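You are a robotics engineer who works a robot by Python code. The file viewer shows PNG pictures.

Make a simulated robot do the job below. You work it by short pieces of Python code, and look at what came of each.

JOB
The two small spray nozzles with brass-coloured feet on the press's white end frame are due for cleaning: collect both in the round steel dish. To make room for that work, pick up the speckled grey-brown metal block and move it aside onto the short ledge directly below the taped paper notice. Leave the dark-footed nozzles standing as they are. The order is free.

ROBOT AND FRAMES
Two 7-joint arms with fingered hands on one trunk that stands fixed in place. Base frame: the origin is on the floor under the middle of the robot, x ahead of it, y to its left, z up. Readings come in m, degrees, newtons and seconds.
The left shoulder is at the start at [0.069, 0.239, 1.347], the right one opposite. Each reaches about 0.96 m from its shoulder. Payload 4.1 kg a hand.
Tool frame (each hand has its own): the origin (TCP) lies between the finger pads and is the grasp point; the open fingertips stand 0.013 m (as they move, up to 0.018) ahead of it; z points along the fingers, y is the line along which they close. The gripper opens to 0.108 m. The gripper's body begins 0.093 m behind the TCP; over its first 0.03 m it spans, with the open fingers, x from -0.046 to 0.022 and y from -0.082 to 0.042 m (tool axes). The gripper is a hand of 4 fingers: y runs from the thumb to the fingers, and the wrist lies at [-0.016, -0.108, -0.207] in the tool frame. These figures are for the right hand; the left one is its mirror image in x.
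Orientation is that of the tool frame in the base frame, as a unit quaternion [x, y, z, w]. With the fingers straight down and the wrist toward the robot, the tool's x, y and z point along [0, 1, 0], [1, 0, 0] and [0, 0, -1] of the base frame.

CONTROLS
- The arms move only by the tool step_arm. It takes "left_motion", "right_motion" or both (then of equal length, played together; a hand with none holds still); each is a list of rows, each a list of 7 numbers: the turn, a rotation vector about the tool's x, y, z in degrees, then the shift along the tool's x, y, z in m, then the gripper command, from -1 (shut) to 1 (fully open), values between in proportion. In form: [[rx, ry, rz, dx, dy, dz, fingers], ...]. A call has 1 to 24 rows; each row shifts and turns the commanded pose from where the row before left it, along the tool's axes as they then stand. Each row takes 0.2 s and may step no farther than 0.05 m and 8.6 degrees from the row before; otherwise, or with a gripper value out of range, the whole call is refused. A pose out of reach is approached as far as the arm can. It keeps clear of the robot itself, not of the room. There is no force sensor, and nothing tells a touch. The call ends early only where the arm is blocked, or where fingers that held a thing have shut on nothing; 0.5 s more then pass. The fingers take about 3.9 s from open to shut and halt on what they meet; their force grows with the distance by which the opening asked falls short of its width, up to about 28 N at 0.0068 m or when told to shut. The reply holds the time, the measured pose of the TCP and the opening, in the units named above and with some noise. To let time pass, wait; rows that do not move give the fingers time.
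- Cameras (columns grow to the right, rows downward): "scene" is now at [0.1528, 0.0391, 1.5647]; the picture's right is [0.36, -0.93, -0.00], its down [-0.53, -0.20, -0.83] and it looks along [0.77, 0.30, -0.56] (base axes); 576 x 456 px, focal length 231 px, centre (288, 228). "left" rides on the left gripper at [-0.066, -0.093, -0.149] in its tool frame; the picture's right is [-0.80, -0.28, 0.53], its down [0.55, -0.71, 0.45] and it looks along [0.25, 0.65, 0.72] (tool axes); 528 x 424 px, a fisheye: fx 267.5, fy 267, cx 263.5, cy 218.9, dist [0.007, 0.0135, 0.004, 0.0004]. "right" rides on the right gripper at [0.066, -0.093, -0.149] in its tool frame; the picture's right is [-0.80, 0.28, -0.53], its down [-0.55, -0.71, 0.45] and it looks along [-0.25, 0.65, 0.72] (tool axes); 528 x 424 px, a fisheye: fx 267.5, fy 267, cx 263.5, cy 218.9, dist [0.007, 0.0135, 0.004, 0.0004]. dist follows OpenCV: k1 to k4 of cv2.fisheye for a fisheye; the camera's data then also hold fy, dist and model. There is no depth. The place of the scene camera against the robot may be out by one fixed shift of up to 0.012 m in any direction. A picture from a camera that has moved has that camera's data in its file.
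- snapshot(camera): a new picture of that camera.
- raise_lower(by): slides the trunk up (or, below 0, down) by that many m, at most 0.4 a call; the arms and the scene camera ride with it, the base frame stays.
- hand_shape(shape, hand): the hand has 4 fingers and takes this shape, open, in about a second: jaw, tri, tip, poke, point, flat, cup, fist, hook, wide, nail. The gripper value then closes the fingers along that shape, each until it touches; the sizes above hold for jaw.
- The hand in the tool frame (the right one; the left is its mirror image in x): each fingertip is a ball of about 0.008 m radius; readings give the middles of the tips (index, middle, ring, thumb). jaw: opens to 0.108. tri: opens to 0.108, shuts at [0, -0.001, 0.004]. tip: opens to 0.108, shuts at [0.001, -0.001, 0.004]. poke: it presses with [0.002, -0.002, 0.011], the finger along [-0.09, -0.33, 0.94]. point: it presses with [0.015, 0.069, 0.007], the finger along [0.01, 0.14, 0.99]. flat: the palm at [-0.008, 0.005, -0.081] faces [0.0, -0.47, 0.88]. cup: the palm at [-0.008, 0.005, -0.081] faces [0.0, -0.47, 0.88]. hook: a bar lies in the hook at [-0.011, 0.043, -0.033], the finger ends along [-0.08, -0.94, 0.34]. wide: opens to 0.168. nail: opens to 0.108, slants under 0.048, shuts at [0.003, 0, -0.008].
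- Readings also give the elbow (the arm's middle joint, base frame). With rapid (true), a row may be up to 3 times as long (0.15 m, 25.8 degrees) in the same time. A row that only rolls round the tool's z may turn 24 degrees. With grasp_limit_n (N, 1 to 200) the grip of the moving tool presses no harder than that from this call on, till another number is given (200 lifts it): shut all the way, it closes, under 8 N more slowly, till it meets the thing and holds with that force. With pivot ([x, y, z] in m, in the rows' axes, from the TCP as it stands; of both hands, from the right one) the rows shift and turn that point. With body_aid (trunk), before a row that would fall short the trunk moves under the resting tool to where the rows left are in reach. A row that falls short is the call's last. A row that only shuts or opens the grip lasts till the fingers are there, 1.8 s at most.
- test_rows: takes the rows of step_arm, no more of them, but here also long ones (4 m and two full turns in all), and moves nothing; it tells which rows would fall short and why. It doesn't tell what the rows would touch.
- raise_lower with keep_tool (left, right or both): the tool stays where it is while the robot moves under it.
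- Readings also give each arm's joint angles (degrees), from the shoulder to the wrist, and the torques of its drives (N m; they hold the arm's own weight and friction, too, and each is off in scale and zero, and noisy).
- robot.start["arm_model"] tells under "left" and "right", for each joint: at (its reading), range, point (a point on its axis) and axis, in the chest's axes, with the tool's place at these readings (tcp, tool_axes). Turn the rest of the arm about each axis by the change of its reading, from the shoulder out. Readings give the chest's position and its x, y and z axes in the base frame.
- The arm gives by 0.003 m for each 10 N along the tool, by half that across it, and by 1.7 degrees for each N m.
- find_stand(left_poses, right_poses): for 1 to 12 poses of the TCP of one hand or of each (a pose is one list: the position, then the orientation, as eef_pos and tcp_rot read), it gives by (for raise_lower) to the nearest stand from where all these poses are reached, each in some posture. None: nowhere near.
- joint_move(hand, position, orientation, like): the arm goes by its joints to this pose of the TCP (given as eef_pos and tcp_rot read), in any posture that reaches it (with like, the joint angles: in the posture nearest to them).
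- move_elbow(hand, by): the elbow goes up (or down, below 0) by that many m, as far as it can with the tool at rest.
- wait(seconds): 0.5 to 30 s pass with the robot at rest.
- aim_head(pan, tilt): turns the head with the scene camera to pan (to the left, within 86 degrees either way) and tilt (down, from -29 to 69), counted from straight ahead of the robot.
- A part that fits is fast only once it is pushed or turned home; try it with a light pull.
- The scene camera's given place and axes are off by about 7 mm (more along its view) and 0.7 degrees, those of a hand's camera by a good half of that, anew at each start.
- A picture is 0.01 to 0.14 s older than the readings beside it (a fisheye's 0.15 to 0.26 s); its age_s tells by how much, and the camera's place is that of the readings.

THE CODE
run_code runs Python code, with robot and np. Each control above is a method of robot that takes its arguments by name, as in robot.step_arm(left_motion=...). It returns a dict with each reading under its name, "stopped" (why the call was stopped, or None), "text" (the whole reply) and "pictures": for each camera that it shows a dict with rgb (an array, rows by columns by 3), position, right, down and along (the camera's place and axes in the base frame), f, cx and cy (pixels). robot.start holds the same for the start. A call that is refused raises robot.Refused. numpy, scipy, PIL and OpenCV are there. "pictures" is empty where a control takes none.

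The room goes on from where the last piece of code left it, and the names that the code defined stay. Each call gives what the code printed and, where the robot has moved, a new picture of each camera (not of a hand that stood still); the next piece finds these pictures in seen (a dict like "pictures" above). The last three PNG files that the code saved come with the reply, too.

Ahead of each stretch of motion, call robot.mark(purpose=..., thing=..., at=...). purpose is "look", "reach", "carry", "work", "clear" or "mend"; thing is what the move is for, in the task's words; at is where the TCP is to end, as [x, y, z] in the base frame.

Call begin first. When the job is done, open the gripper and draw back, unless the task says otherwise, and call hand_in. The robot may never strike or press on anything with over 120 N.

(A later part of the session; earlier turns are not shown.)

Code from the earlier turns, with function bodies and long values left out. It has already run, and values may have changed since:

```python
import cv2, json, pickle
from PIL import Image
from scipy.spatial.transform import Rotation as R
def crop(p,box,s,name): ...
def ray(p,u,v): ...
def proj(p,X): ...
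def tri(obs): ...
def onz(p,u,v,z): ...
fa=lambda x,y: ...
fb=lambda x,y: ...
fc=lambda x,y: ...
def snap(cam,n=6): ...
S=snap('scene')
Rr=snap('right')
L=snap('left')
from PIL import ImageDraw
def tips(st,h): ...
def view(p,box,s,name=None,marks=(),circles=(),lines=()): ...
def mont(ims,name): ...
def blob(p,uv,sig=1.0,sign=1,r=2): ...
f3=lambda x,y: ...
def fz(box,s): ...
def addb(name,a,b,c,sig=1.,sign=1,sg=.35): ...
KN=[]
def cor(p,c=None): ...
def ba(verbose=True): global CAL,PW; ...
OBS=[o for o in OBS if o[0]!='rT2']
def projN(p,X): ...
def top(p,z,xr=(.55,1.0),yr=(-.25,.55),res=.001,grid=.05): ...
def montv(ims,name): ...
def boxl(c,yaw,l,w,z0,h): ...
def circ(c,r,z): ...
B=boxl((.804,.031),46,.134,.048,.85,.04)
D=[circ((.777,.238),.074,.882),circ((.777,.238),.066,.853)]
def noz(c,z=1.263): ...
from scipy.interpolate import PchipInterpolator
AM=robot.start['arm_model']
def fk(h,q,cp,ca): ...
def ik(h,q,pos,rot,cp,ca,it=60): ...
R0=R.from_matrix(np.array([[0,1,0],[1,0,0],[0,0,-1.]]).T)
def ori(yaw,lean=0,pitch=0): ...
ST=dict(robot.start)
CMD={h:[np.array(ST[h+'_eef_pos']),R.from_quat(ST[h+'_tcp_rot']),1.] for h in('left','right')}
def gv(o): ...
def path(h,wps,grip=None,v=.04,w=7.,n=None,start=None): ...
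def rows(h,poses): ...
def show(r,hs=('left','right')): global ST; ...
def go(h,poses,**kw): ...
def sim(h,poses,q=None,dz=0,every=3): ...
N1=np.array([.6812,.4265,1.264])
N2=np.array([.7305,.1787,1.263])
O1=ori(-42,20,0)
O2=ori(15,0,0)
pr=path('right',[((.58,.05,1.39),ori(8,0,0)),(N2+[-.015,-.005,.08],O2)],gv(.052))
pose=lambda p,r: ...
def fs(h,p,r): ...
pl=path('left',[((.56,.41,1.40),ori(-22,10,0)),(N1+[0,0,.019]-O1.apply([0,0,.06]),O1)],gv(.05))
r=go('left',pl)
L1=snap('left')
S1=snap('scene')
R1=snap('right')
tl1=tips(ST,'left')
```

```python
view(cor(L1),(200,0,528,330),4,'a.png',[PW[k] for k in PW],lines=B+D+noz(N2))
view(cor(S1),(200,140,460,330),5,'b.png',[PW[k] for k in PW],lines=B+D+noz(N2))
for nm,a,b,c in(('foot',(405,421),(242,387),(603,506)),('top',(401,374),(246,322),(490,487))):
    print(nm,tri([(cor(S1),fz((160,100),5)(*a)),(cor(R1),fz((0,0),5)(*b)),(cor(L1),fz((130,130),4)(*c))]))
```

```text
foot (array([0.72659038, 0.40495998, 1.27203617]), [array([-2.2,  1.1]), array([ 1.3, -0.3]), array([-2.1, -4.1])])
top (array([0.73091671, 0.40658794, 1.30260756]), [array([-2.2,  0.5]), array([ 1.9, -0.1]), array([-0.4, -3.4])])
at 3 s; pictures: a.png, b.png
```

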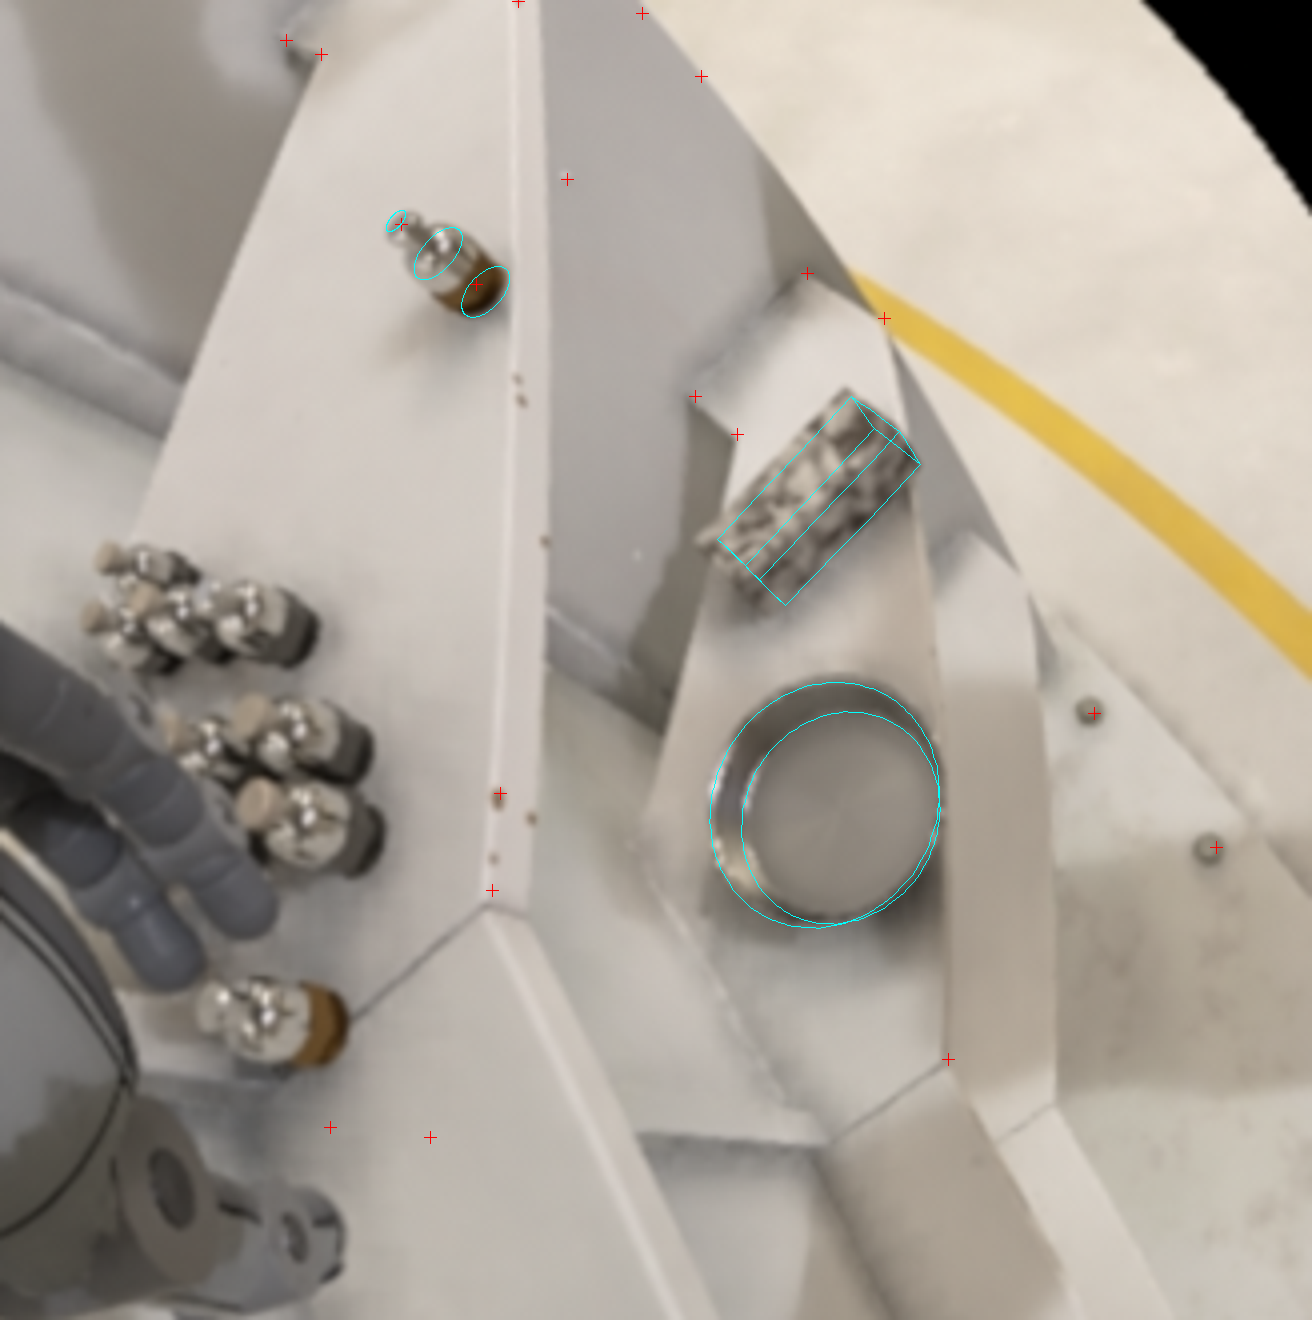

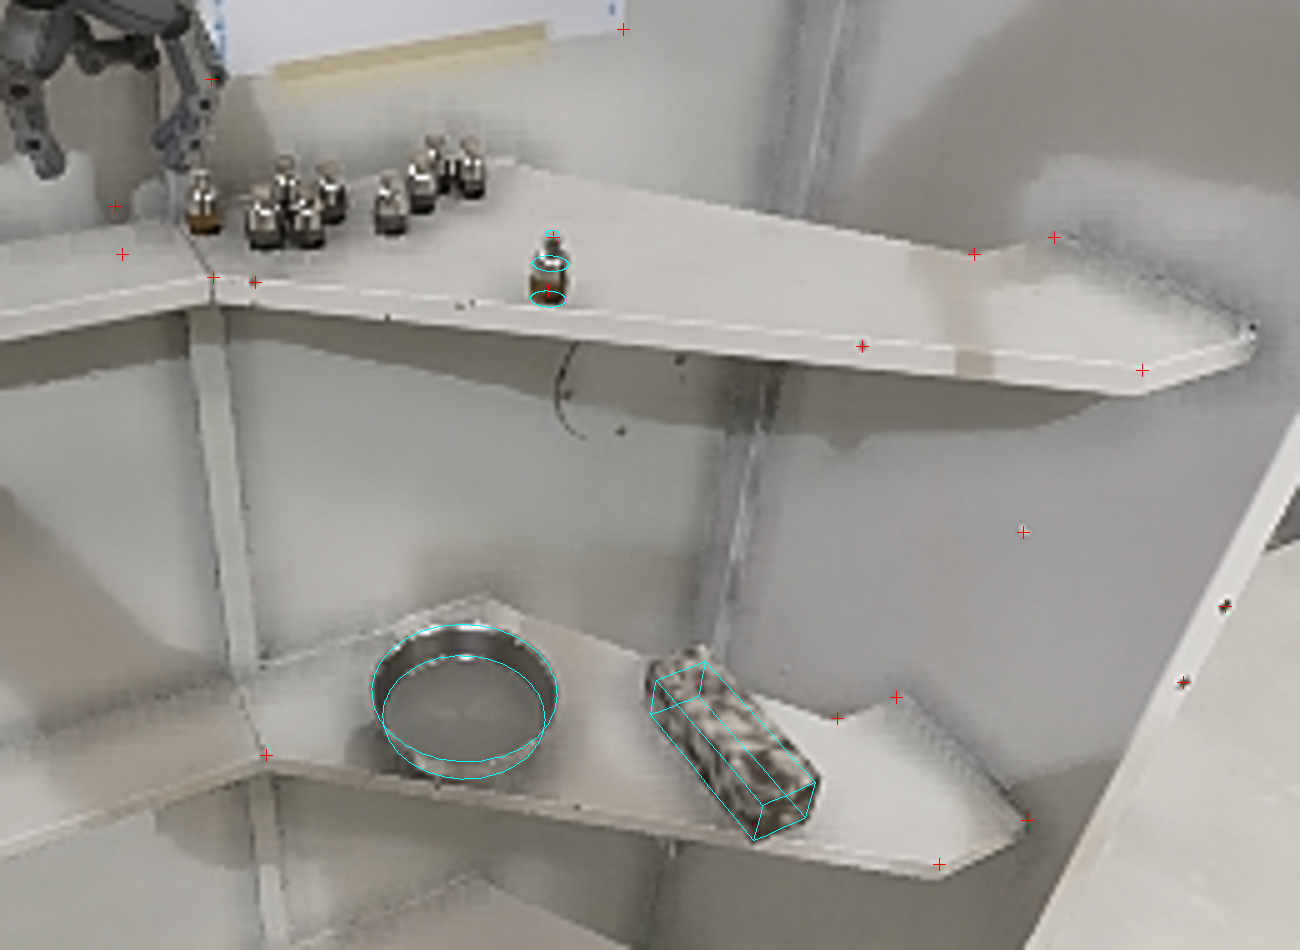

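```python
L2=snap('left');S2=snap('scene');R2=snap('right')
print(robot.snapshot(camera='left')['text'])
for a,b in((L1,L2),(S1,S2),(R1,R2)): print(a['position'],b['position'],a['along'],b['along'])
mont([view(p,(235,185,315,285),9) for p in(L1,L2)],'a.png')
mont([view(p,(222,160,278,205),14) for p in(S,S2)],'b.png')
mont([view(p,(20,50,100,110),10) for p in(Rr,R2)],'c.png')
```

```text
taken
[0.5221 0.3923 1.4551] [0.5221 0.3923 1.4551] [ 0.8026 -0.0786 -0.5913] [ 0.8026 -0.0786 -0.5913]
[0.1536 0.0392 1.5646] [0.1536 0.0392 1.5646] [ 0.7712  0.2967 -0.5632] [ 0.7712  0.2967 -0.5632]
[ 0.3853 -0.0319  1.6562] [ 0.3853 -0.0319  1.6562] [ 0.6488 -0.2508 -0.7185] [ 0.6488 -0.2508 -0.7185]
at 3 s; pictures: a.png, b.png, c.png
```

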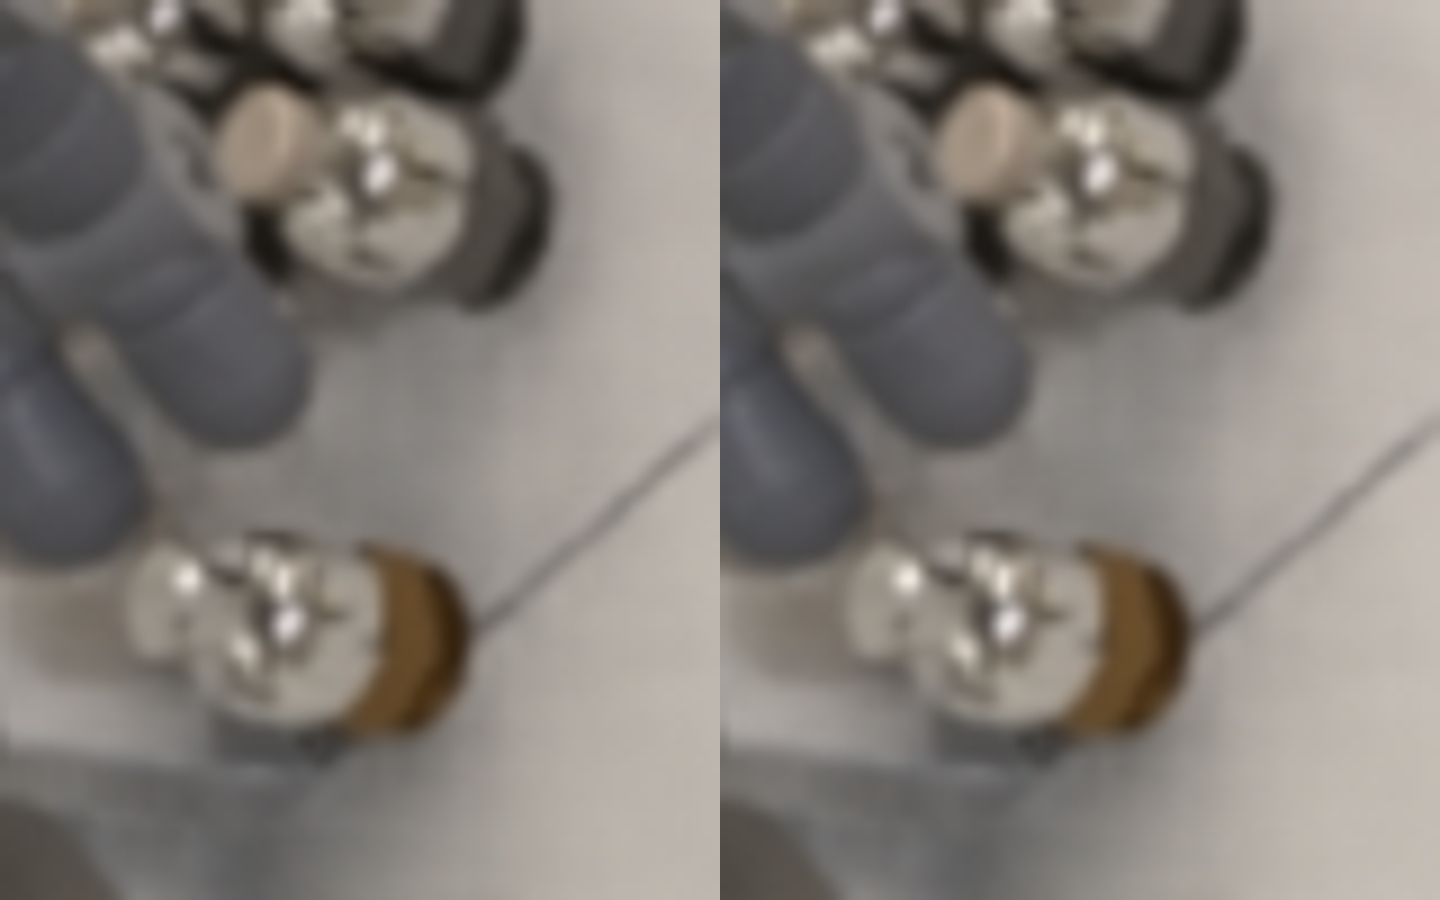

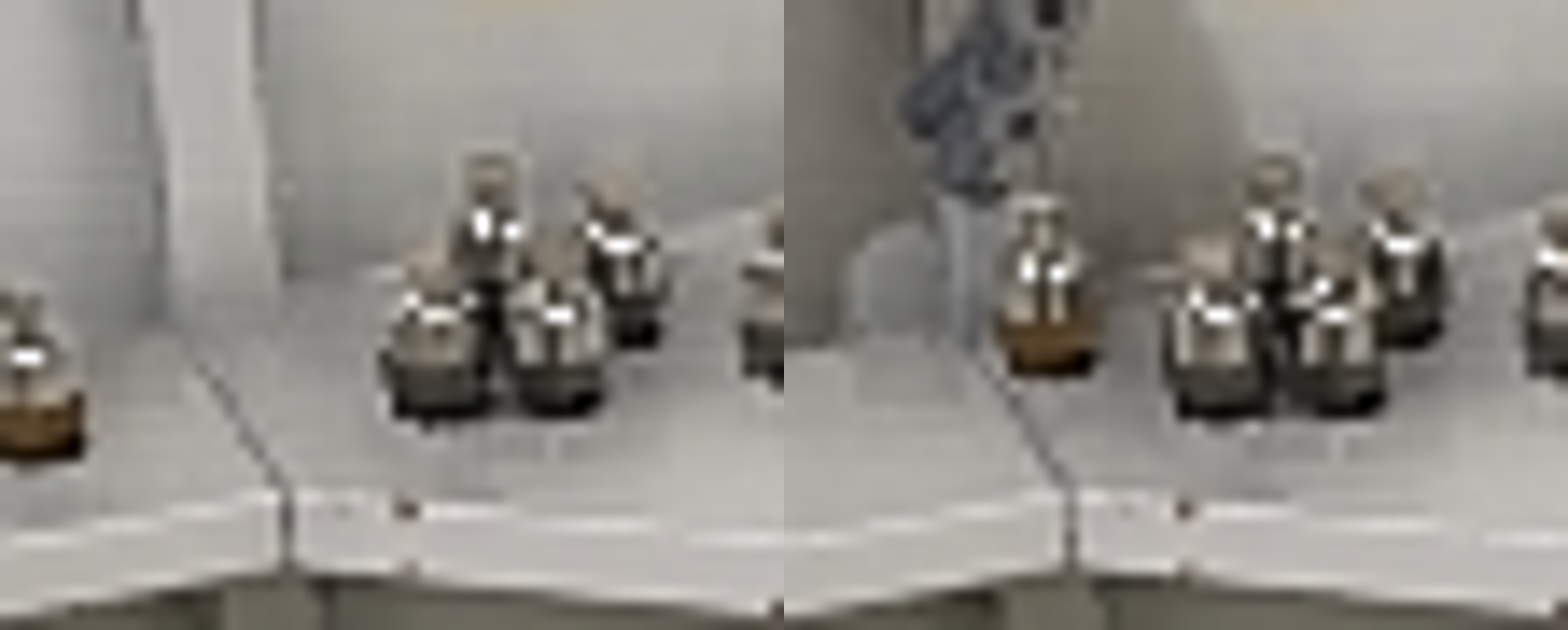

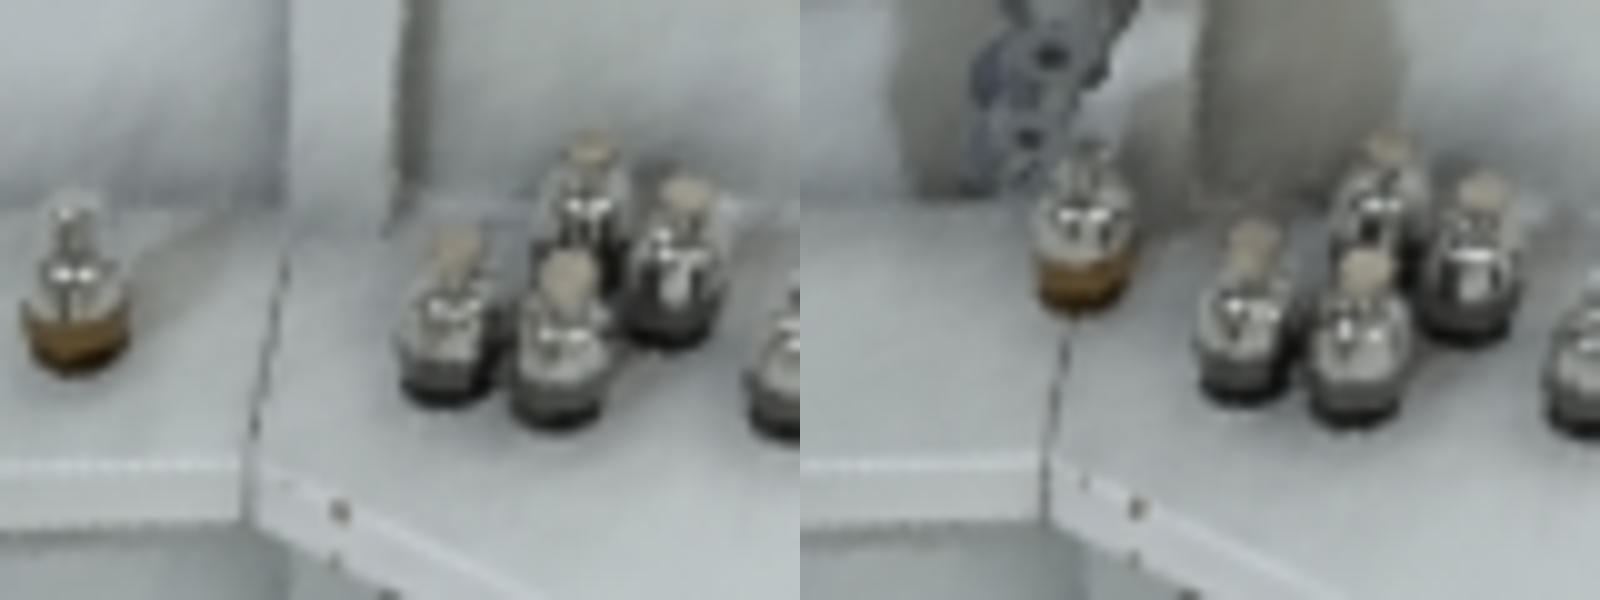

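```python
print([p['age_s'] for p in (L2,S2,R2)])
r=robot.wait(seconds=0.7);show(r)
L2=snap('left');S2=snap('scene');R2=snap('right')
view(L2,(200,130,360,340),5,'a.png')
mont([view(p,(222,160,298,205),10) for p in(S,S2)],'b.png')
mont([view(p,(20,50,100,110),10) for p in(Rr,R2)],'c.png')
```

```text
[0.194, 0.08, 0.225]
t 4.1 stopped None chest [0.0052, 0.0014, 1.346]
left [0.667, 0.411, 1.3389] err [-0.0005 -0.0002 -0.0005] [-0.04  0.16  0.07] open 0.0483 
 q [-39.5, 137.7, 41.3, 98.7, 119.3, -35.7, -18.5] tq [15.78, 5.52, 7.44, -6.54, -0.73, 0.9, 0.09] elbow [0.2093, 0.4987, 1.5886] 
 tips [[-0.009, 0.0332, 0.004], [0.0099, 0.032, 0.0029], [0.027, -0.0075, -0.06], [0.0037, -0.0334, 0.004]]
right [0.4777, -0.0967, 1.5084] err [ 0.     -0.0004  0.0003] [0.08 0.08 0.  ] open 0.1081 
 q [127.0, 64.8, -72.3, 101.5, -79.6, 95.4, -113.8] tq [16.54, 1.12, 6.11, -5.34, -0.01, -0.3, 0.02] elbow [0.3042, -0.4287, 1.6264] 
 tips [[0.009, 0.0609, 0.0038], [-0.0092, 0.0614, 0.004], [-0.0283, 0.0627, 0.0005], [-0.0071, -0.0613, 0.002]]
at 4 s; pictures: scene, a.png, b.png, c.png
```

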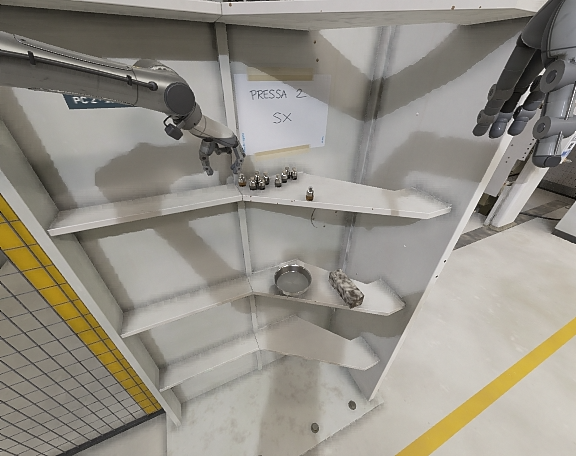

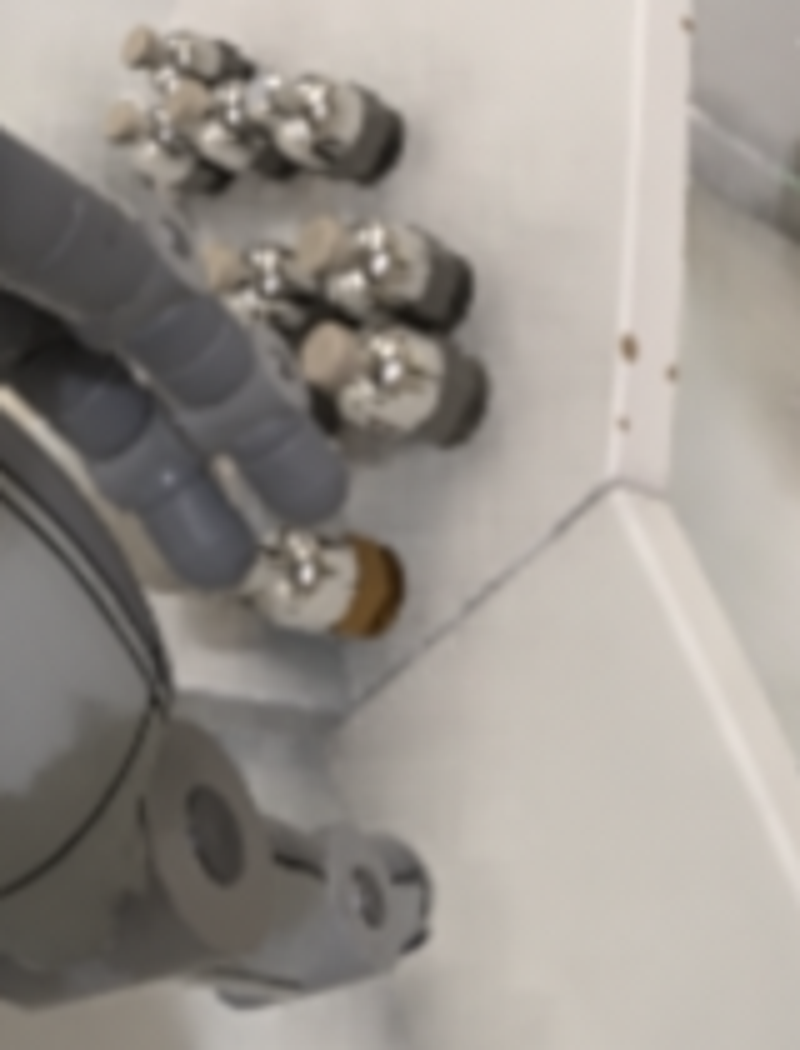

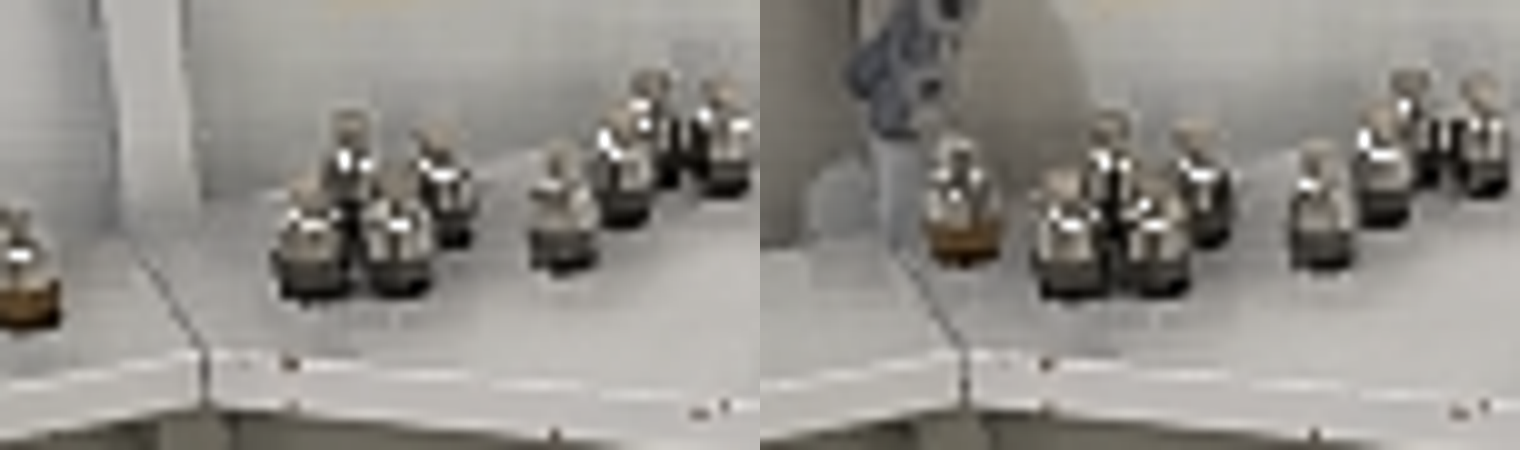

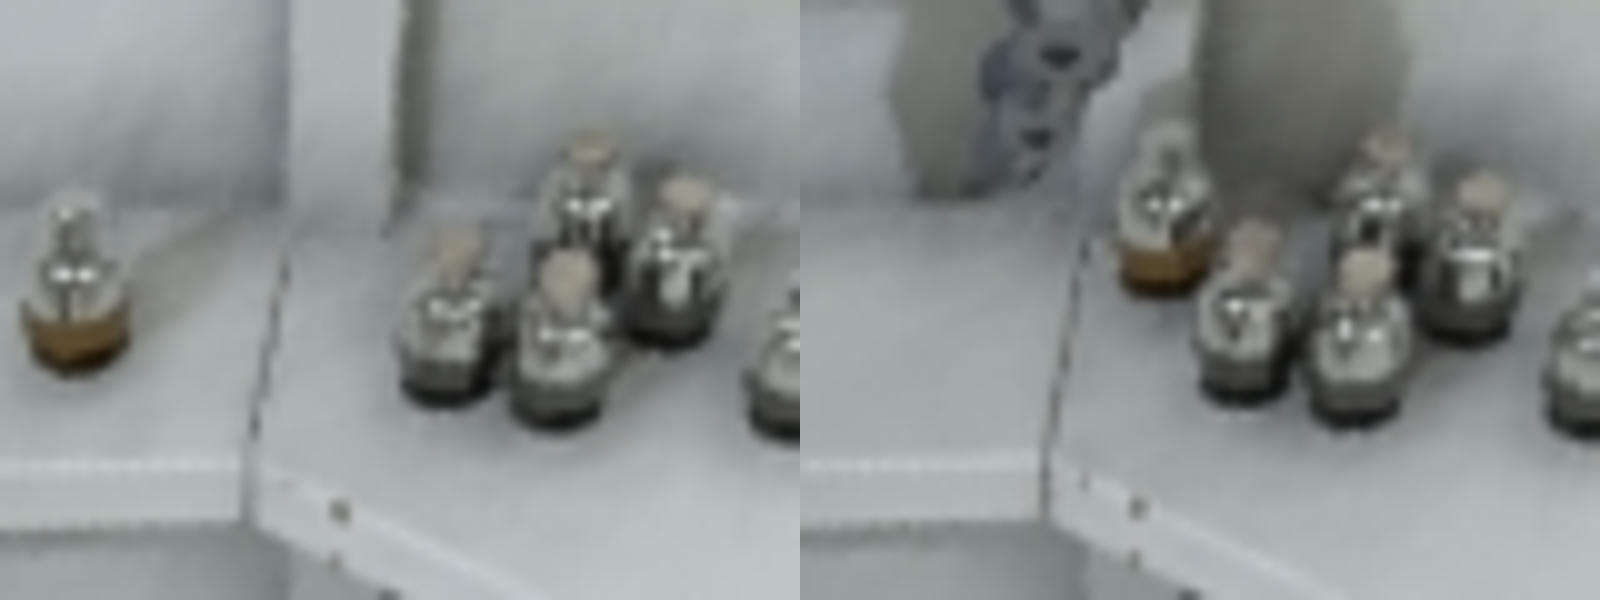

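```python
fL=fz((200,130),5);fS=fz((222,160),10);fR=fz((20,50),10)
def add(n,p,uv,sg=.6,b=None,sign=1):
    if b: uv=blob(p,uv,b,sign,1.5)
    OBS.append((n,p,uv,sg))
add('rA',L2,fL(629,348),.4,1.8);add('rA',S2,fS(287,362),.4,1);add('rA',R2,fR(337,507),.4,1)
add('rC',L2,fL(672,374),.4,1.4);add('rC',R2,fR(332,557),.4,1);add('rC',Rr,fR(336,560),.4,1);add('rC',S,fS(292,405),.6)
add('rD',L2,fL(624,424),.4,1.2);add('rD',R2,fR(285,484),.4,1);add('rD',S,fS(243,365),.6)
add('rE',L2,fL(687,24),.4,1.2);add('rE',S,fS(555,433),.5,1);add('rE',Rr,f3(247,361),.5,1)
add('jt',L2,fL(616,484),.7);add('jt',S2,fS(203,352),.7);add('jt',R2,fR(252,452),.7)
add('rib0',L2,fL(340,722),1);add('rib0',S,fS(122,232),.8);add('rib0',Rr,fR(292,232),.8);add('rib0',L,f3(900,661),.8)
for k in('b1','b2'): add(k,L2,proj(cor(L2),PW[k]),.4,2.5)
add('w2',L2,proj(cor(L2),PW['w2']),.5,1,-1)
add('d1top',L2,fL(325,353));add('d1top',Rr,fR(457,241));add('d1top',S,fS(306,182));add('d1top',L,fc(185,625))
add('d2top',L2,fL(316,238));add('d2top',Rr,fR(570,266));add('d2top',L,fc(214,579))
add('d3top',Rr,fR(592,148));add('d3top',S,fS(350,120));add('d3top',L,fc(124,575))
add('m1top',S2,fS(197,143));add('m1top',R2,fR(363,135))
add('m1foot',S2,fS(204,243),.7);add('m1foot',R2,fR(365,257),.7);add('m1foot',L2,fL(357,586),1)
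tl2=tips(ST,'left')
KN.append((tl2[0],L2,fL(298,472),2));KN.append((tl2[1],L2,fL(205,538),2))
ba()
```

```text
cost 38.223445979598075 162
[ 0.0039 -0.0002  0.0015  0.0013  0.0123 -0.004   0.0004 -0.0014 -0.0078
  0.0037 -0.0039  0.0052  0.0018  0.0041 -0.001  -0.006   0.0041 -0.0004
  0.0027 -0.0049 -0.0003]
b1 [ 0.7669 -0.1356  0.032 ] [0.0031 0.0035 0.011 ] [[0.3, 0.4], [0.0, -0.1], [-0.4, -0.0], [-0.1, 0.2]]
b2 [0.595  0.0311 0.0302] [0.0023 0.0026 0.011 ] [[-0.4, -0.4], [0.0, 0.4], [-0.1, 0.1], [0.1, -0.8]]
b3 [0.3842 0.2452 0.0312] [0.0026 0.0025 0.0111] [[0.1, 0.0], [-0.1, 0.1]]
b4 [0.1736 0.457  0.031 ] [0.0031 0.0033 0.0111] [[0.0, -0.1], [0.1, 0.1]]
d1top [0.7309 0.3569 1.3021] [0.0016 0.0007 0.0014] [[-0.1, 0.1], [-0.2, 0.4], [0.0, -0.3], [0.2, -0.2]]
d2top [0.7421 0.3331 1.3032] [0.0016 0.0007 0.0014] [[-0.2, 0.3], [-0.2, 0.1], [0.7, -0.2]]
d3top [0.7799 0.3682 1.3   ] [0.0023 0.0013 0.0022] [[-0.2, -0.2], [-0.2, 0.6], [0.0, -0.4]]
ds [0.9461 0.2392 1.5909] [0.0029 0.0011 0.001 ] [[-0.0, 0.0], [-0.0, -0.0]]
h1 [ 0.826  -0.2376  1.0863] [0.0041 0.0026 0.0042] [[0.0, 0.0], [-0.0, -0.0]]
h2 [ 0.8221 -0.2351  1.0228] [0.0043 0.0027 0.0048] [[-0.1, -0.0], [0.1, 0.1]]
jt [0.6851 0.3697 1.2632] [0.0017 0.0008 0.0019] [[-0.5, -0.1], [-0.1, 0.3], [-0.5, 0.7]]
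low front corner R [ 0.7676 -0.1279  0.8521] [0.0031 0.0025 0.0045] [[0.1, -0.7], [0.4, 0.3], [-0.1, 0.9]]
low joint front [0.6835 0.3681 0.8521] [0.0026 0.002  0.0044] [[0.7, -0.4], [-0.2, 0.3], [-0.2, 0.3]]
low notch [ 0.8842 -0.0481  0.852 ] [0.0037 0.0024 0.0045] [[0.5, -0.3], [-0.6, 0.3], [-0.2, -0.2]]
low notch2 [ 0.9254 -0.0919  0.8522] [0.004  0.0028 0.0045] [[-1.4, 0.6], [0.8, -0.3], [0.4, -0.1]]
low right corner [ 0.831  -0.1889  0.8523] [0.0034 0.0028 0.0045] [[0.2, 0.2], [0.1, -0.4], [0.0, 0.3]]
m1foot [0.7427 0.4003 1.2706] [0.0024 0.0012 0.0021] [[0.3, -0.2], [-0.1, -0.0], [0.1, 0.1]]
m1top [0.7397 0.3986 1.3045] [0.0044 0.0041 0.0035] [[-0.1, -0.1], [0.1, 0.1]]
n1 foot [0.68   0.4257 1.2702] [0.0021 0.0016 0.0025] [[0.2, 0.6], [-0.3, -0.3], [0.0, -0.2]]
n1 top [0.681  0.426  1.3003] [0.002  0.0015 0.0022] [[-0.0, -0.2], [-0.2, 0.3], [-0.1, -0.2]]
n2 foot [0.7298 0.1787 1.2684] [0.0021 0.0011 0.0022] [[-0.2, 0.4], [-0.0, -0.2], [0.1, -0.2]]
n2 top [0.73   0.178  1.3016] [0.002  0.0011 0.0019] [[0.2, -0.1], [-0.1, 0.0], [-0.1, 0.0]]
pBL [0.7731 0.4102 1.3494] [0.0025 0.0015 0.0021] [[0.1, -0.1], [0.0, 0.0], [0.0, 0.1]]
pBR [0.9834 0.2027 1.3493] [0.004  0.0015 0.0023] [[-0.3, 0.1], [0.1, 0.0], [0.0, -0.1]]
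pTL [0.778  0.4103 1.5577] [0.0051 0.0019 0.0019] [[0.4, -0.3], [0.0, 0.3]]
rA [0.6888 0.3432 1.2629] [0.001  0.0005 0.0011] [[0.0, 0.1], [-0.1, -0.2], [0.2, 0.3], [-0.2, -0.0], [0.2, 0.1], [0.1, -0.0]]
rB [0.7459 0.0074 1.2603] [0.0016 0.0009 0.0014] [[-0.1, -0.0], [-0.1, 0.1], [-0.1, -0.2]]
rC [0.6883 0.3443 1.2482] [0.0011 0.0006 0.0013] [[0.2, -0.0], [0.1, -0.4], [0.2, -0.3], [-0.2, 0.6]]
rD [0.6864 0.3581 1.2621] [0.0012 0.0006 0.0014] [[0.0, 0.0], [0.1, 0.0], [-0.2, -0.2]]
rE [0.7016 0.2651 1.2483] [0.0011 0.0007 0.0012] [[0.1, 0.1], [0.1, -0.7], [0.1, 0.1]]
rT [0.689  0.3502 1.668 ] [0.0018 0.0007 0.0007] [[0.0, -0.0], [0.0, 0.0]]
rT1 [ 0.7573 -0.0419  1.6559] [0.0049 0.0009 0.001 ] [[-0.1, -0.1], [0.0, 0.1]]
rib0 [0.7438 0.4296 1.2659] [0.0026 0.0013 0.0025] [[-0.0, -0.6], [0.9, 0.9], [-0.1, -1.0], [-0.4, 1.0]]
up front corner R [ 0.7669 -0.1293  1.2633] [0.0026 0.0017 0.0021] [[-0.3, 0.2], [-0.2, -0.0], [0.3, -0.8]]
up joint front [0.6835 0.3671 1.2648] [0.0018 0.0013 0.0019] [[0.2, 0.4], [-0.2, -0.0], [-0.1, -0.2]]
up notch [ 0.8824 -0.0486  1.2645] [0.0031 0.0017 0.0021] [[-0.2, 0.2], [0.1, 0.1], [-0.1, -0.1]]
up notch2 [ 0.9286 -0.0963  1.2643] [0.0036 0.002  0.0022] [[-0.8, 0.0], [0.5, 0.2], [0.1, -0.0]]
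w1 [ 0.972  -0.0594  1.4684] [0.0065 0.0014 0.0018] [[0.2, 0.1], [-0.1, -0.1]]
w2 [ 0.8944 -0.1315  1.0639] [0.0023 0.0019 0.0025] [[0.2, -0.3], [-0.1, 0.0], [0.2, 0.2]]
[[-0.5, -0.1], [-0.7, -0.1], [-0.5, 0.3], [0.2, -1.3], [-0.0, -0.2], [0.3, -0.3], [0.7, 0.3], [0.2, -0.4], [-0.5, 0.8], [-0.7, 1.2], [-0.4, 1.3], [1.1, -2.2], [-0.9, -0.3], [-0.1, 0.1], [0.3, 1.9], [-1.4, -3.1], [1.4, 0.6], [0.5, 0.9]]
at 4 s; pictures: none, as the robot has not moved
```

```python
ZU=1.2645
mont([top(p,ZU,(.66,.84),(.31,.49),.0004,.02) for p in (Rr,L,L2)],'a.png')
view(cor(S2),(160,100,260,200),10,'b.png',tl2,[(t,.008) for t in tl2])
mont([view(cor(p),(320,260,375,315),10) for p in (S,S2)],'c.png')
print('rib R',onz(cor(Rr),*fR(385,238),ZU),onz(cor(S),*fS(197,228),ZU),onz(cor(Rr),*fR(405,205),ZU))
print('rib L cam',onz(cor(L),*f3(915,638),ZU))
```

```text
rib R [0.75705189 0.41061501 1.2645    ] [0.76325049 0.41701593 1.2645    ] [0.76904326 0.41788079 1.2645    ]
rib L cam [0.75566321 0.41170865 1.2645    ]
at 4 s; pictures: a.png, b.png, c.png
```

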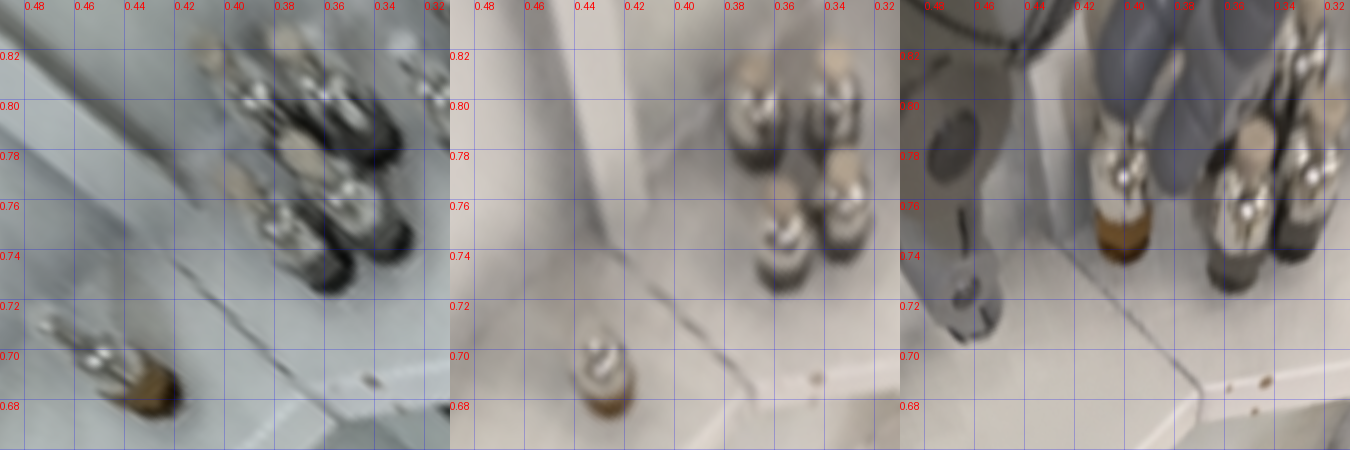

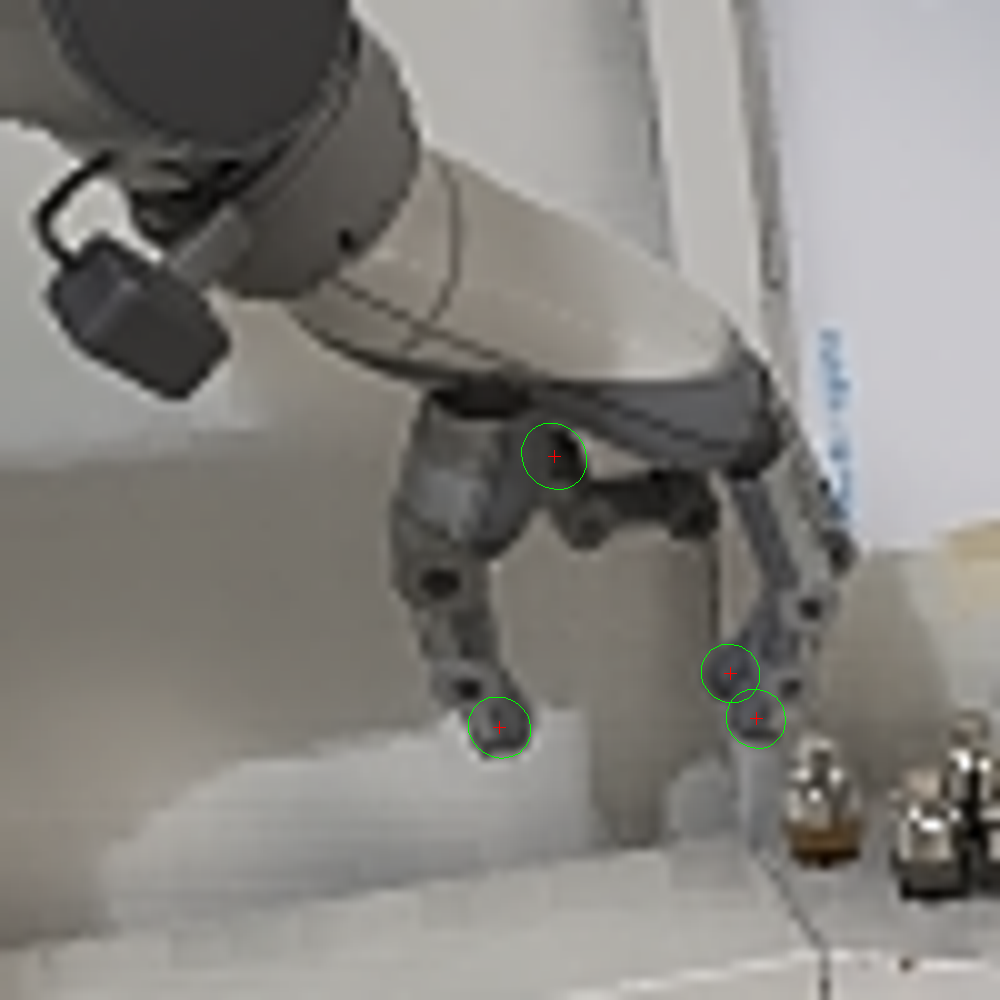

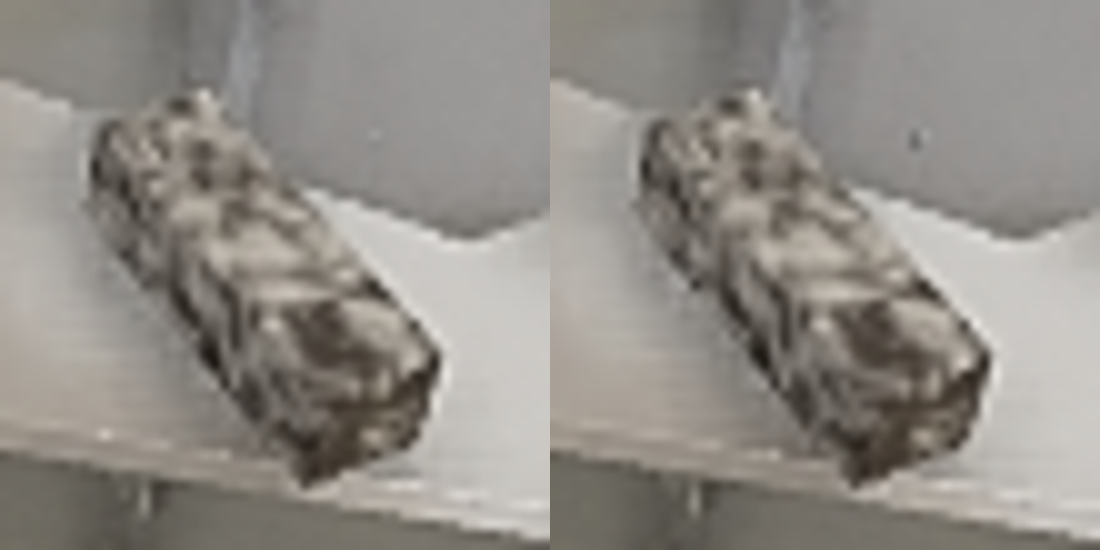

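```python
fS2=fz((160,100),10)
def totool(X,h='left',st=None):
    st=st or ST
    return R.from_quat(st[h+'_tcp_rot']).inv().apply(X-np.array(st[h+'_eef_pos']))
for nm,a,b,c in(('iDIP',(790,685),(235,137),(283,360)),('iPIP',(810,607),(262,55),(177,240)),('tIP',(467,688),None,(366,895)),('tMP',(440,581),None,(215,835))):
    o=[(cor(S2),fS2(*a)),(cor(L2),fL(*c))]+([(cor(R2),fR(*b))] if b else [])
    X,e=tri(o);print(nm,totool(X).round(4),e)
def toolplane(p,x0,h='left',res=.0002):
    ys=np.arange(-.08,.08,res);zs=np.arange(-.11,.025,res);Y,Z=np.meshgrid(ys,zs)
    X=R.from_quat(ST[h+'_tcp_rot']).apply(np.stack([Y*0+x0,Y,Z],-1).reshape(-1,3)).reshape(*Y.shape,3)+ST[h+'_eef_pos']
    u,v=projN(cor(p),X);im=cv2.remap(np.asarray(p['rgb'],np.float32),u.astype(np.float32),v.astype(np.float32),cv2.INTER_CUBIC)
    im=Image.fromarray(np.clip(im*1.3,0,255).astype(np.uint8));d=ImageDraw.Draw(im,'RGBA')
    for y in np.arange(-.08,.08,.01): r=(y+.08)/res;d.line([r,0,r,im.height],fill=(255,255,0,60));d.text((r,0),'%d'%round(y*1000),fill='red')
    for z in np.arange(-.11,.025,.01): r=(z+.11)/res;d.line([0,r,im.width,r],fill=(255,255,0,60));d.text((0,r),'%d'%round(z*1000),fill='red')
    return im
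mont([toolplane(S2,-.009),toolplane(R2,-.009)],'a.png')
print(totool(cor(S2)['position']),totool(cor(R2)['position']))
```

```text
iDIP [-0.0186  0.0396 -0.0131] [array([-0. ,  0.2]), array([-0.1, -0.3]), array([ 0. , -0.3])]
iPIP [-0.0194  0.045  -0.0383] [array([0.1, 0.2]), array([-0.3, -0.1]), array([-0.1, -0.2])]
tIP [-0.0062 -0.0422 -0.0185] [array([-0.1,  0. ]), array([-0.2, -0.2])]
tMP [-0.0111 -0.046  -0.0552] [array([-0.1,  0.1]), array([-0.7, -0.6])]
[-0.50694579 -0.12245412 -0.42544336] [-0.37492017  0.08365357 -0.48238602]
at 4 s; pictures: a.png
```

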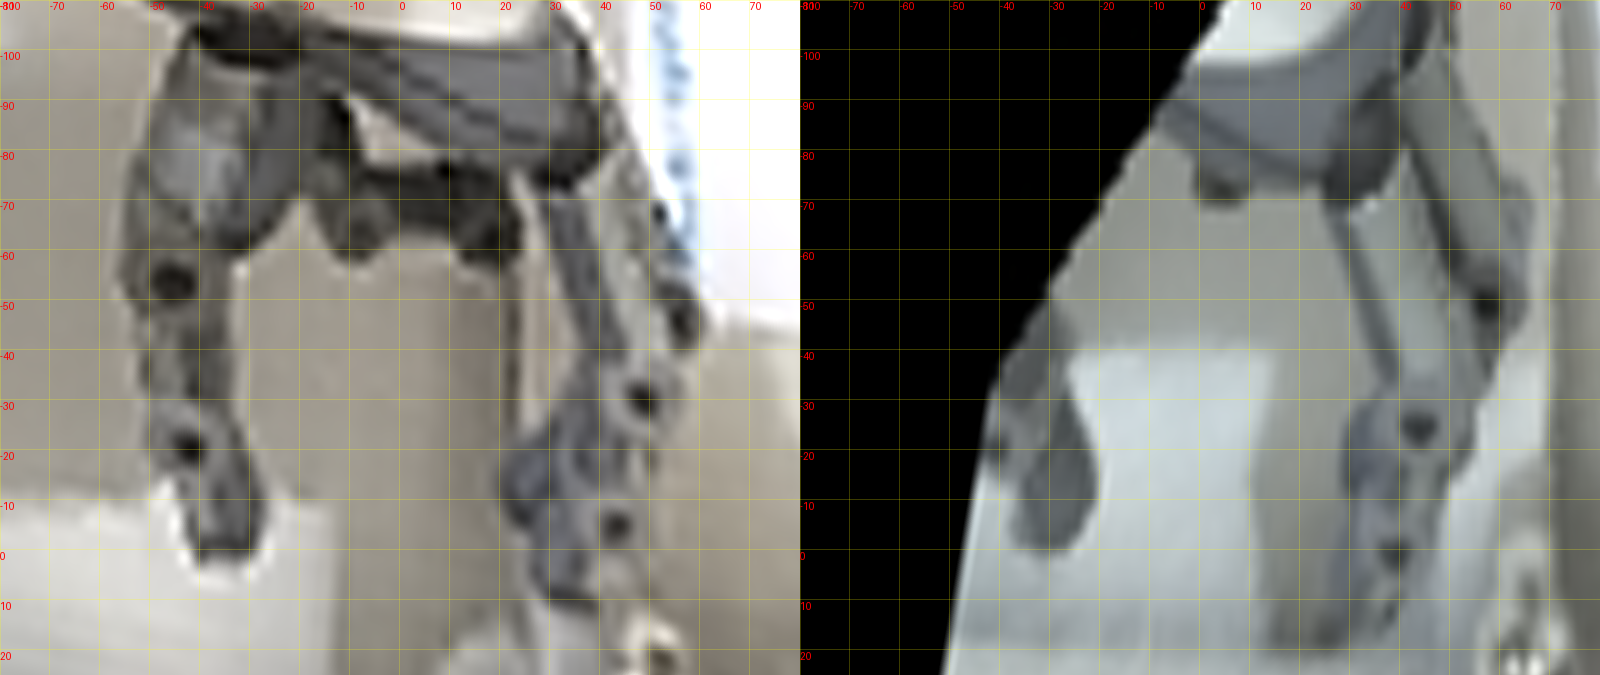

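```python
M1=np.array([.7425,.4000,ZU]);nn=np.array([.7071,.7071,0]);tt=np.array([.7071,-.7071,0])
DK=np.array([[.7315,.357],[.7425,.333],[.780,.368],[.783,.338]])
def chain(pts,rs,n=6):
    pts=np.array(pts);o=[]
    for i in range(len(pts)-1):
        for t in np.linspace(0,1,n):o.append(np.r_[pts[i]*(1-t)+pts[i+1]*t,rs[i]*(1-t)+rs[i+1]*t])
    return np.array(o)
def hand(op,shape):
    d=(op-.0483)/2;H={}
    xi=-.009 if shape=='tri' else -.002
    H['index']=chain([(xi,.033+d,.004),(xi*.75-.0025,.0396+d*.85,-.013),(xi*.5-.005,.045+d*.55,-.038),(-.01,.028,-.08)],[.008,.008,.0095,.012])
    if shape=='tri':H['mid']=chain([(.0099,.032+d,.003),(.01,.045+d*.85,-.013),(.01,.0575+d*.55,-.038),(.011,.032,-.08)],[.008,.008,.0095,.012])
    else:H['mid']=chain([(.01,.003,-.038),(.01,.03,-.038),(.011,.032,-.08)],[.008,.0095,.012])
    H['ring']=chain([(.028,.002,-.04),(.029,.028,-.039),(.033,.03,-.08)],[.0085,.01,.012])
    H['thumb']=chain([(.002,-.0334-d,.004),(.005,-.042-d*.8,-.0185),(.003,-.046-d*.4,-.055),(.003,-.035,-.09)],[.009,.011,.015,.02])
    H['palm']=chain([(.039,.03,-.08),(.039,-.03,-.115),(.039,-.06,-.14)],[.012,.012,.012])
    H['wrist']=chain([(.016,-.07,-.157),(.016,-.108,-.207)],[.042,.06])
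    return H
prof=np.array([[.0115,h] for h in np.linspace(0,.012,5)]+[[.011,h] for h in np.linspace(.012,.024,7)]+[[.011-.005*t,.024+.016*t] for t in np.linspace(0,1,9)]+[[0,.04]])
def clear(p,r,H,det=False):
    out={}
    for k,s in H.items():
        X=r.apply(s[:,:3])+p;ra=s[:,3];n=X@nn;t=X@tt
        out[k,'wall']=(.838-n-ra).min()
        out[k,'rib']=(np.hypot(np.maximum(.826-n,0),np.maximum(np.abs(t-.232)-.014,0))-ra).min()
        for j in(0,2):
            rr=np.linalg.norm(X[:,:2]-DK[j],axis=1);hh=X[:,2]-ZU
            out[k,'d%d'%(j+1)]=(np.hypot(np.maximum(rr[:,None]-prof[:,0],0),hh[:,None]-prof[:,1]).min(1)-ra).min()
    return sorted([(round(v,4),k) for k,v in out.items()])[:4] if det else min(out.values())
for shape,op in(('tri',.028),('tip',.030)):
    H=hand(op,shape);res=[]
    for yaw in range(-70,-9,5):
        for ln in(20,25,30,35,40):
            for pt in(0,10):
                r_=ori(yaw,ln,pt);p=M1+[0,0,.017 if shape=='tri' else .018]-r_.apply([0,0,.004])
                res.append((round(clear(p,r_,H),4),yaw,ln,pt,clear(p,r_,H,True)))
    res.sort(key=lambda x:-x[0]);print(shape)
    for x in res[:6]+[x for x in res if x[3]==0][:4]:print(x)
```

```text
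tri
(np.float64(0.0035), -30, 30, 10, [(np.float64(0.0035), ('index', 'd3')), (np.float64(0.0037), ('mid', 'd3')), (np.float64(0.0041), ('ring', 'rib')), (np.float64(0.0068), ('mid', 'rib'))])
(np.float64(0.0033), -40, 35, 10, [(np.float64(0.0033), ('mid', 'd3')), (np.float64(0.0045), ('index', 'd1')), (np.float64(0.007), ('index', 'd3')), (np.float64(0.0095), ('thumb', 'rib'))])
(np.float64(0.0032), -45, 30, 10, [(np.float64(0.0032), ('index', 'd1')), (np.float64(0.0035), ('mid', 'd3')), (np.float64(0.0062), ('ring', 'rib')), (np.float64(0.0074), ('thumb', 'rib'))])
(np.float64(0.0032), -40, 30, 10, [(np.float64(0.0032), ('mid', 'd3')), (np.float64(0.0056), ('ring', 'rib')), (np.float64(0.0064), ('index', 'd1')), (np.float64(0.0071), ('index', 'd3'))])
(np.float64(0.0031), -35, 30, 10, [(np.float64(0.0031), ('mid', 'd3')), (np.float64(0.0048), ('ring', 'rib')), (np.float64(0.0052), ('index', 'd3')), (np.float64(0.0084), ('mid', 'rib'))])
(np.float64(0.0028), -40, 40, 10, [(np.float64(0.0028), ('index', 'd1')), (np.float64(0.0034), ('mid', 'd3')), (np.float64(0.0069), ('index', 'd3')), (np.float64(0.0096), ('thumb', 'rib'))])
(np.float64(-0.0007), -50, 30, 0, [(np.float64(-0.0007), ('mid', 'd3')), (np.float64(0.0004), ('index', 'd1')), (np.float64(0.0054), ('thumb', 'rib')), (np.float64(0.0076), ('ring', 'rib'))])
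(np.float64(-0.0008), -45, 40, 0, [(np.float64(-0.0008), ('mid', 'd3')), (np.float64(0.0003), ('index', 'd1')), (np.float64(0.0076), ('thumb', 'rib')), (np.float64(0.0085), ('index', 'd3'))])
(np.float64(-0.001), -55, 25, 0, [(np.float64(-0.001), ('index', 'd1')), (np.float64(0.0), ('mid', 'd3')), (np.float64(0.0033), ('ring', 'rib')), (np.float64(0.0033), ('thumb', 'rib'))])
(np.float64(-0.0011), -55, 20, 0, [(np.float64(-0.0011), ('mid', 'd3')), (np.float64(-0.0011), ('ring', 'rib')), (np.float64(0.0012), ('index', 'd1')), (np.float64(0.0033), ('thumb', 'rib'))])
tip
(np.float64(0.0062), -45, 30, 10, [(np.float64(0.0062), ('ring', 'rib')), (np.float64(0.0066), ('index', 'd3')), (np.float64(0.0074), ('thumb', 'rib')), (np.float64(0.0077), ('index', 'd1'))])
(np.float64(0.0054), -40, 30, 10, [(np.float64(0.0054), ('index', 'd3')), (np.float64(0.0056), ('ring', 'rib')), (np.float64(0.0095), ('thumb', 'rib')), (np.float64(0.0106), ('index', 'd1'))])
(np.float64(0.0053), -45, 35, 10, [(np.float64(0.0053), ('index', 'd1')), (np.float64(0.0065), ('index', 'd3')), (np.float64(0.0075), ('thumb', 'rib')), (np.float64(0.0107), ('ring', 'rib'))])
(np.float64(0.0053), -40, 35, 10, [(np.float64(0.0053), ('index', 'd3')), (np.float64(0.0084), ('index', 'd1')), (np.float64(0.0096), ('thumb', 'rib')), (np.float64(0.01), ('ring', 'rib'))])
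(np.float64(0.0052), -40, 40, 10, [(np.float64(0.0052), ('index', 'd3')), (np.float64(0.0063), ('index', 'd1')), (np.float64(0.0097), ('thumb', 'rib')), (np.float64(0.0145), ('ring', 'rib'))])
(np.float64(0.0051), -50, 30, 10, [(np.float64(0.0051), ('index', 'd1')), (np.float64(0.0053), ('thumb', 'rib')), (np.float64(0.0065), ('ring', 'rib')), (np.float64(0.0077), ('index', 'd3'))])
(np.float64(0.005), -45, 35, 0, [(np.float64(0.005), ('index', 'd3')), (np.float64(0.0057), ('index', 'd1')), (np.float64(0.0075), ('thumb', 'rib')), (np.float64(0.0116), ('ring', 'rib'))])
(np.float64(0.0047), -45, 30, 0, [(np.float64(0.0047), ('index', 'd3')), (np.float64(0.0072), ('ring', 'rib')), (np.float64(0.0074), ('thumb', 'rib')), (np.float64(0.0079), ('index', 'd1'))])
(np.float64(0.0044), -50, 30, 0, [(np.float64(0.0044), ('index', 'd1')), (np.float64(0.0053), ('thumb', 'rib')), (np.float64(0.0067), ('index', 'd3')), (np.float64(0.0076), ('ring', 'rib'))])
(np.float64(0.0038), -45, 40, 0, [(np.float64(0.0038), ('index', 'd1')), (np.float64(0.0052), ('index', 'd3')), (np.float64(0.0076), ('thumb', 'rib')), (np.float64(0.0119), ('mid', 'd1'))])
at 4 s; pictures: none, as the robot has not moved
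```

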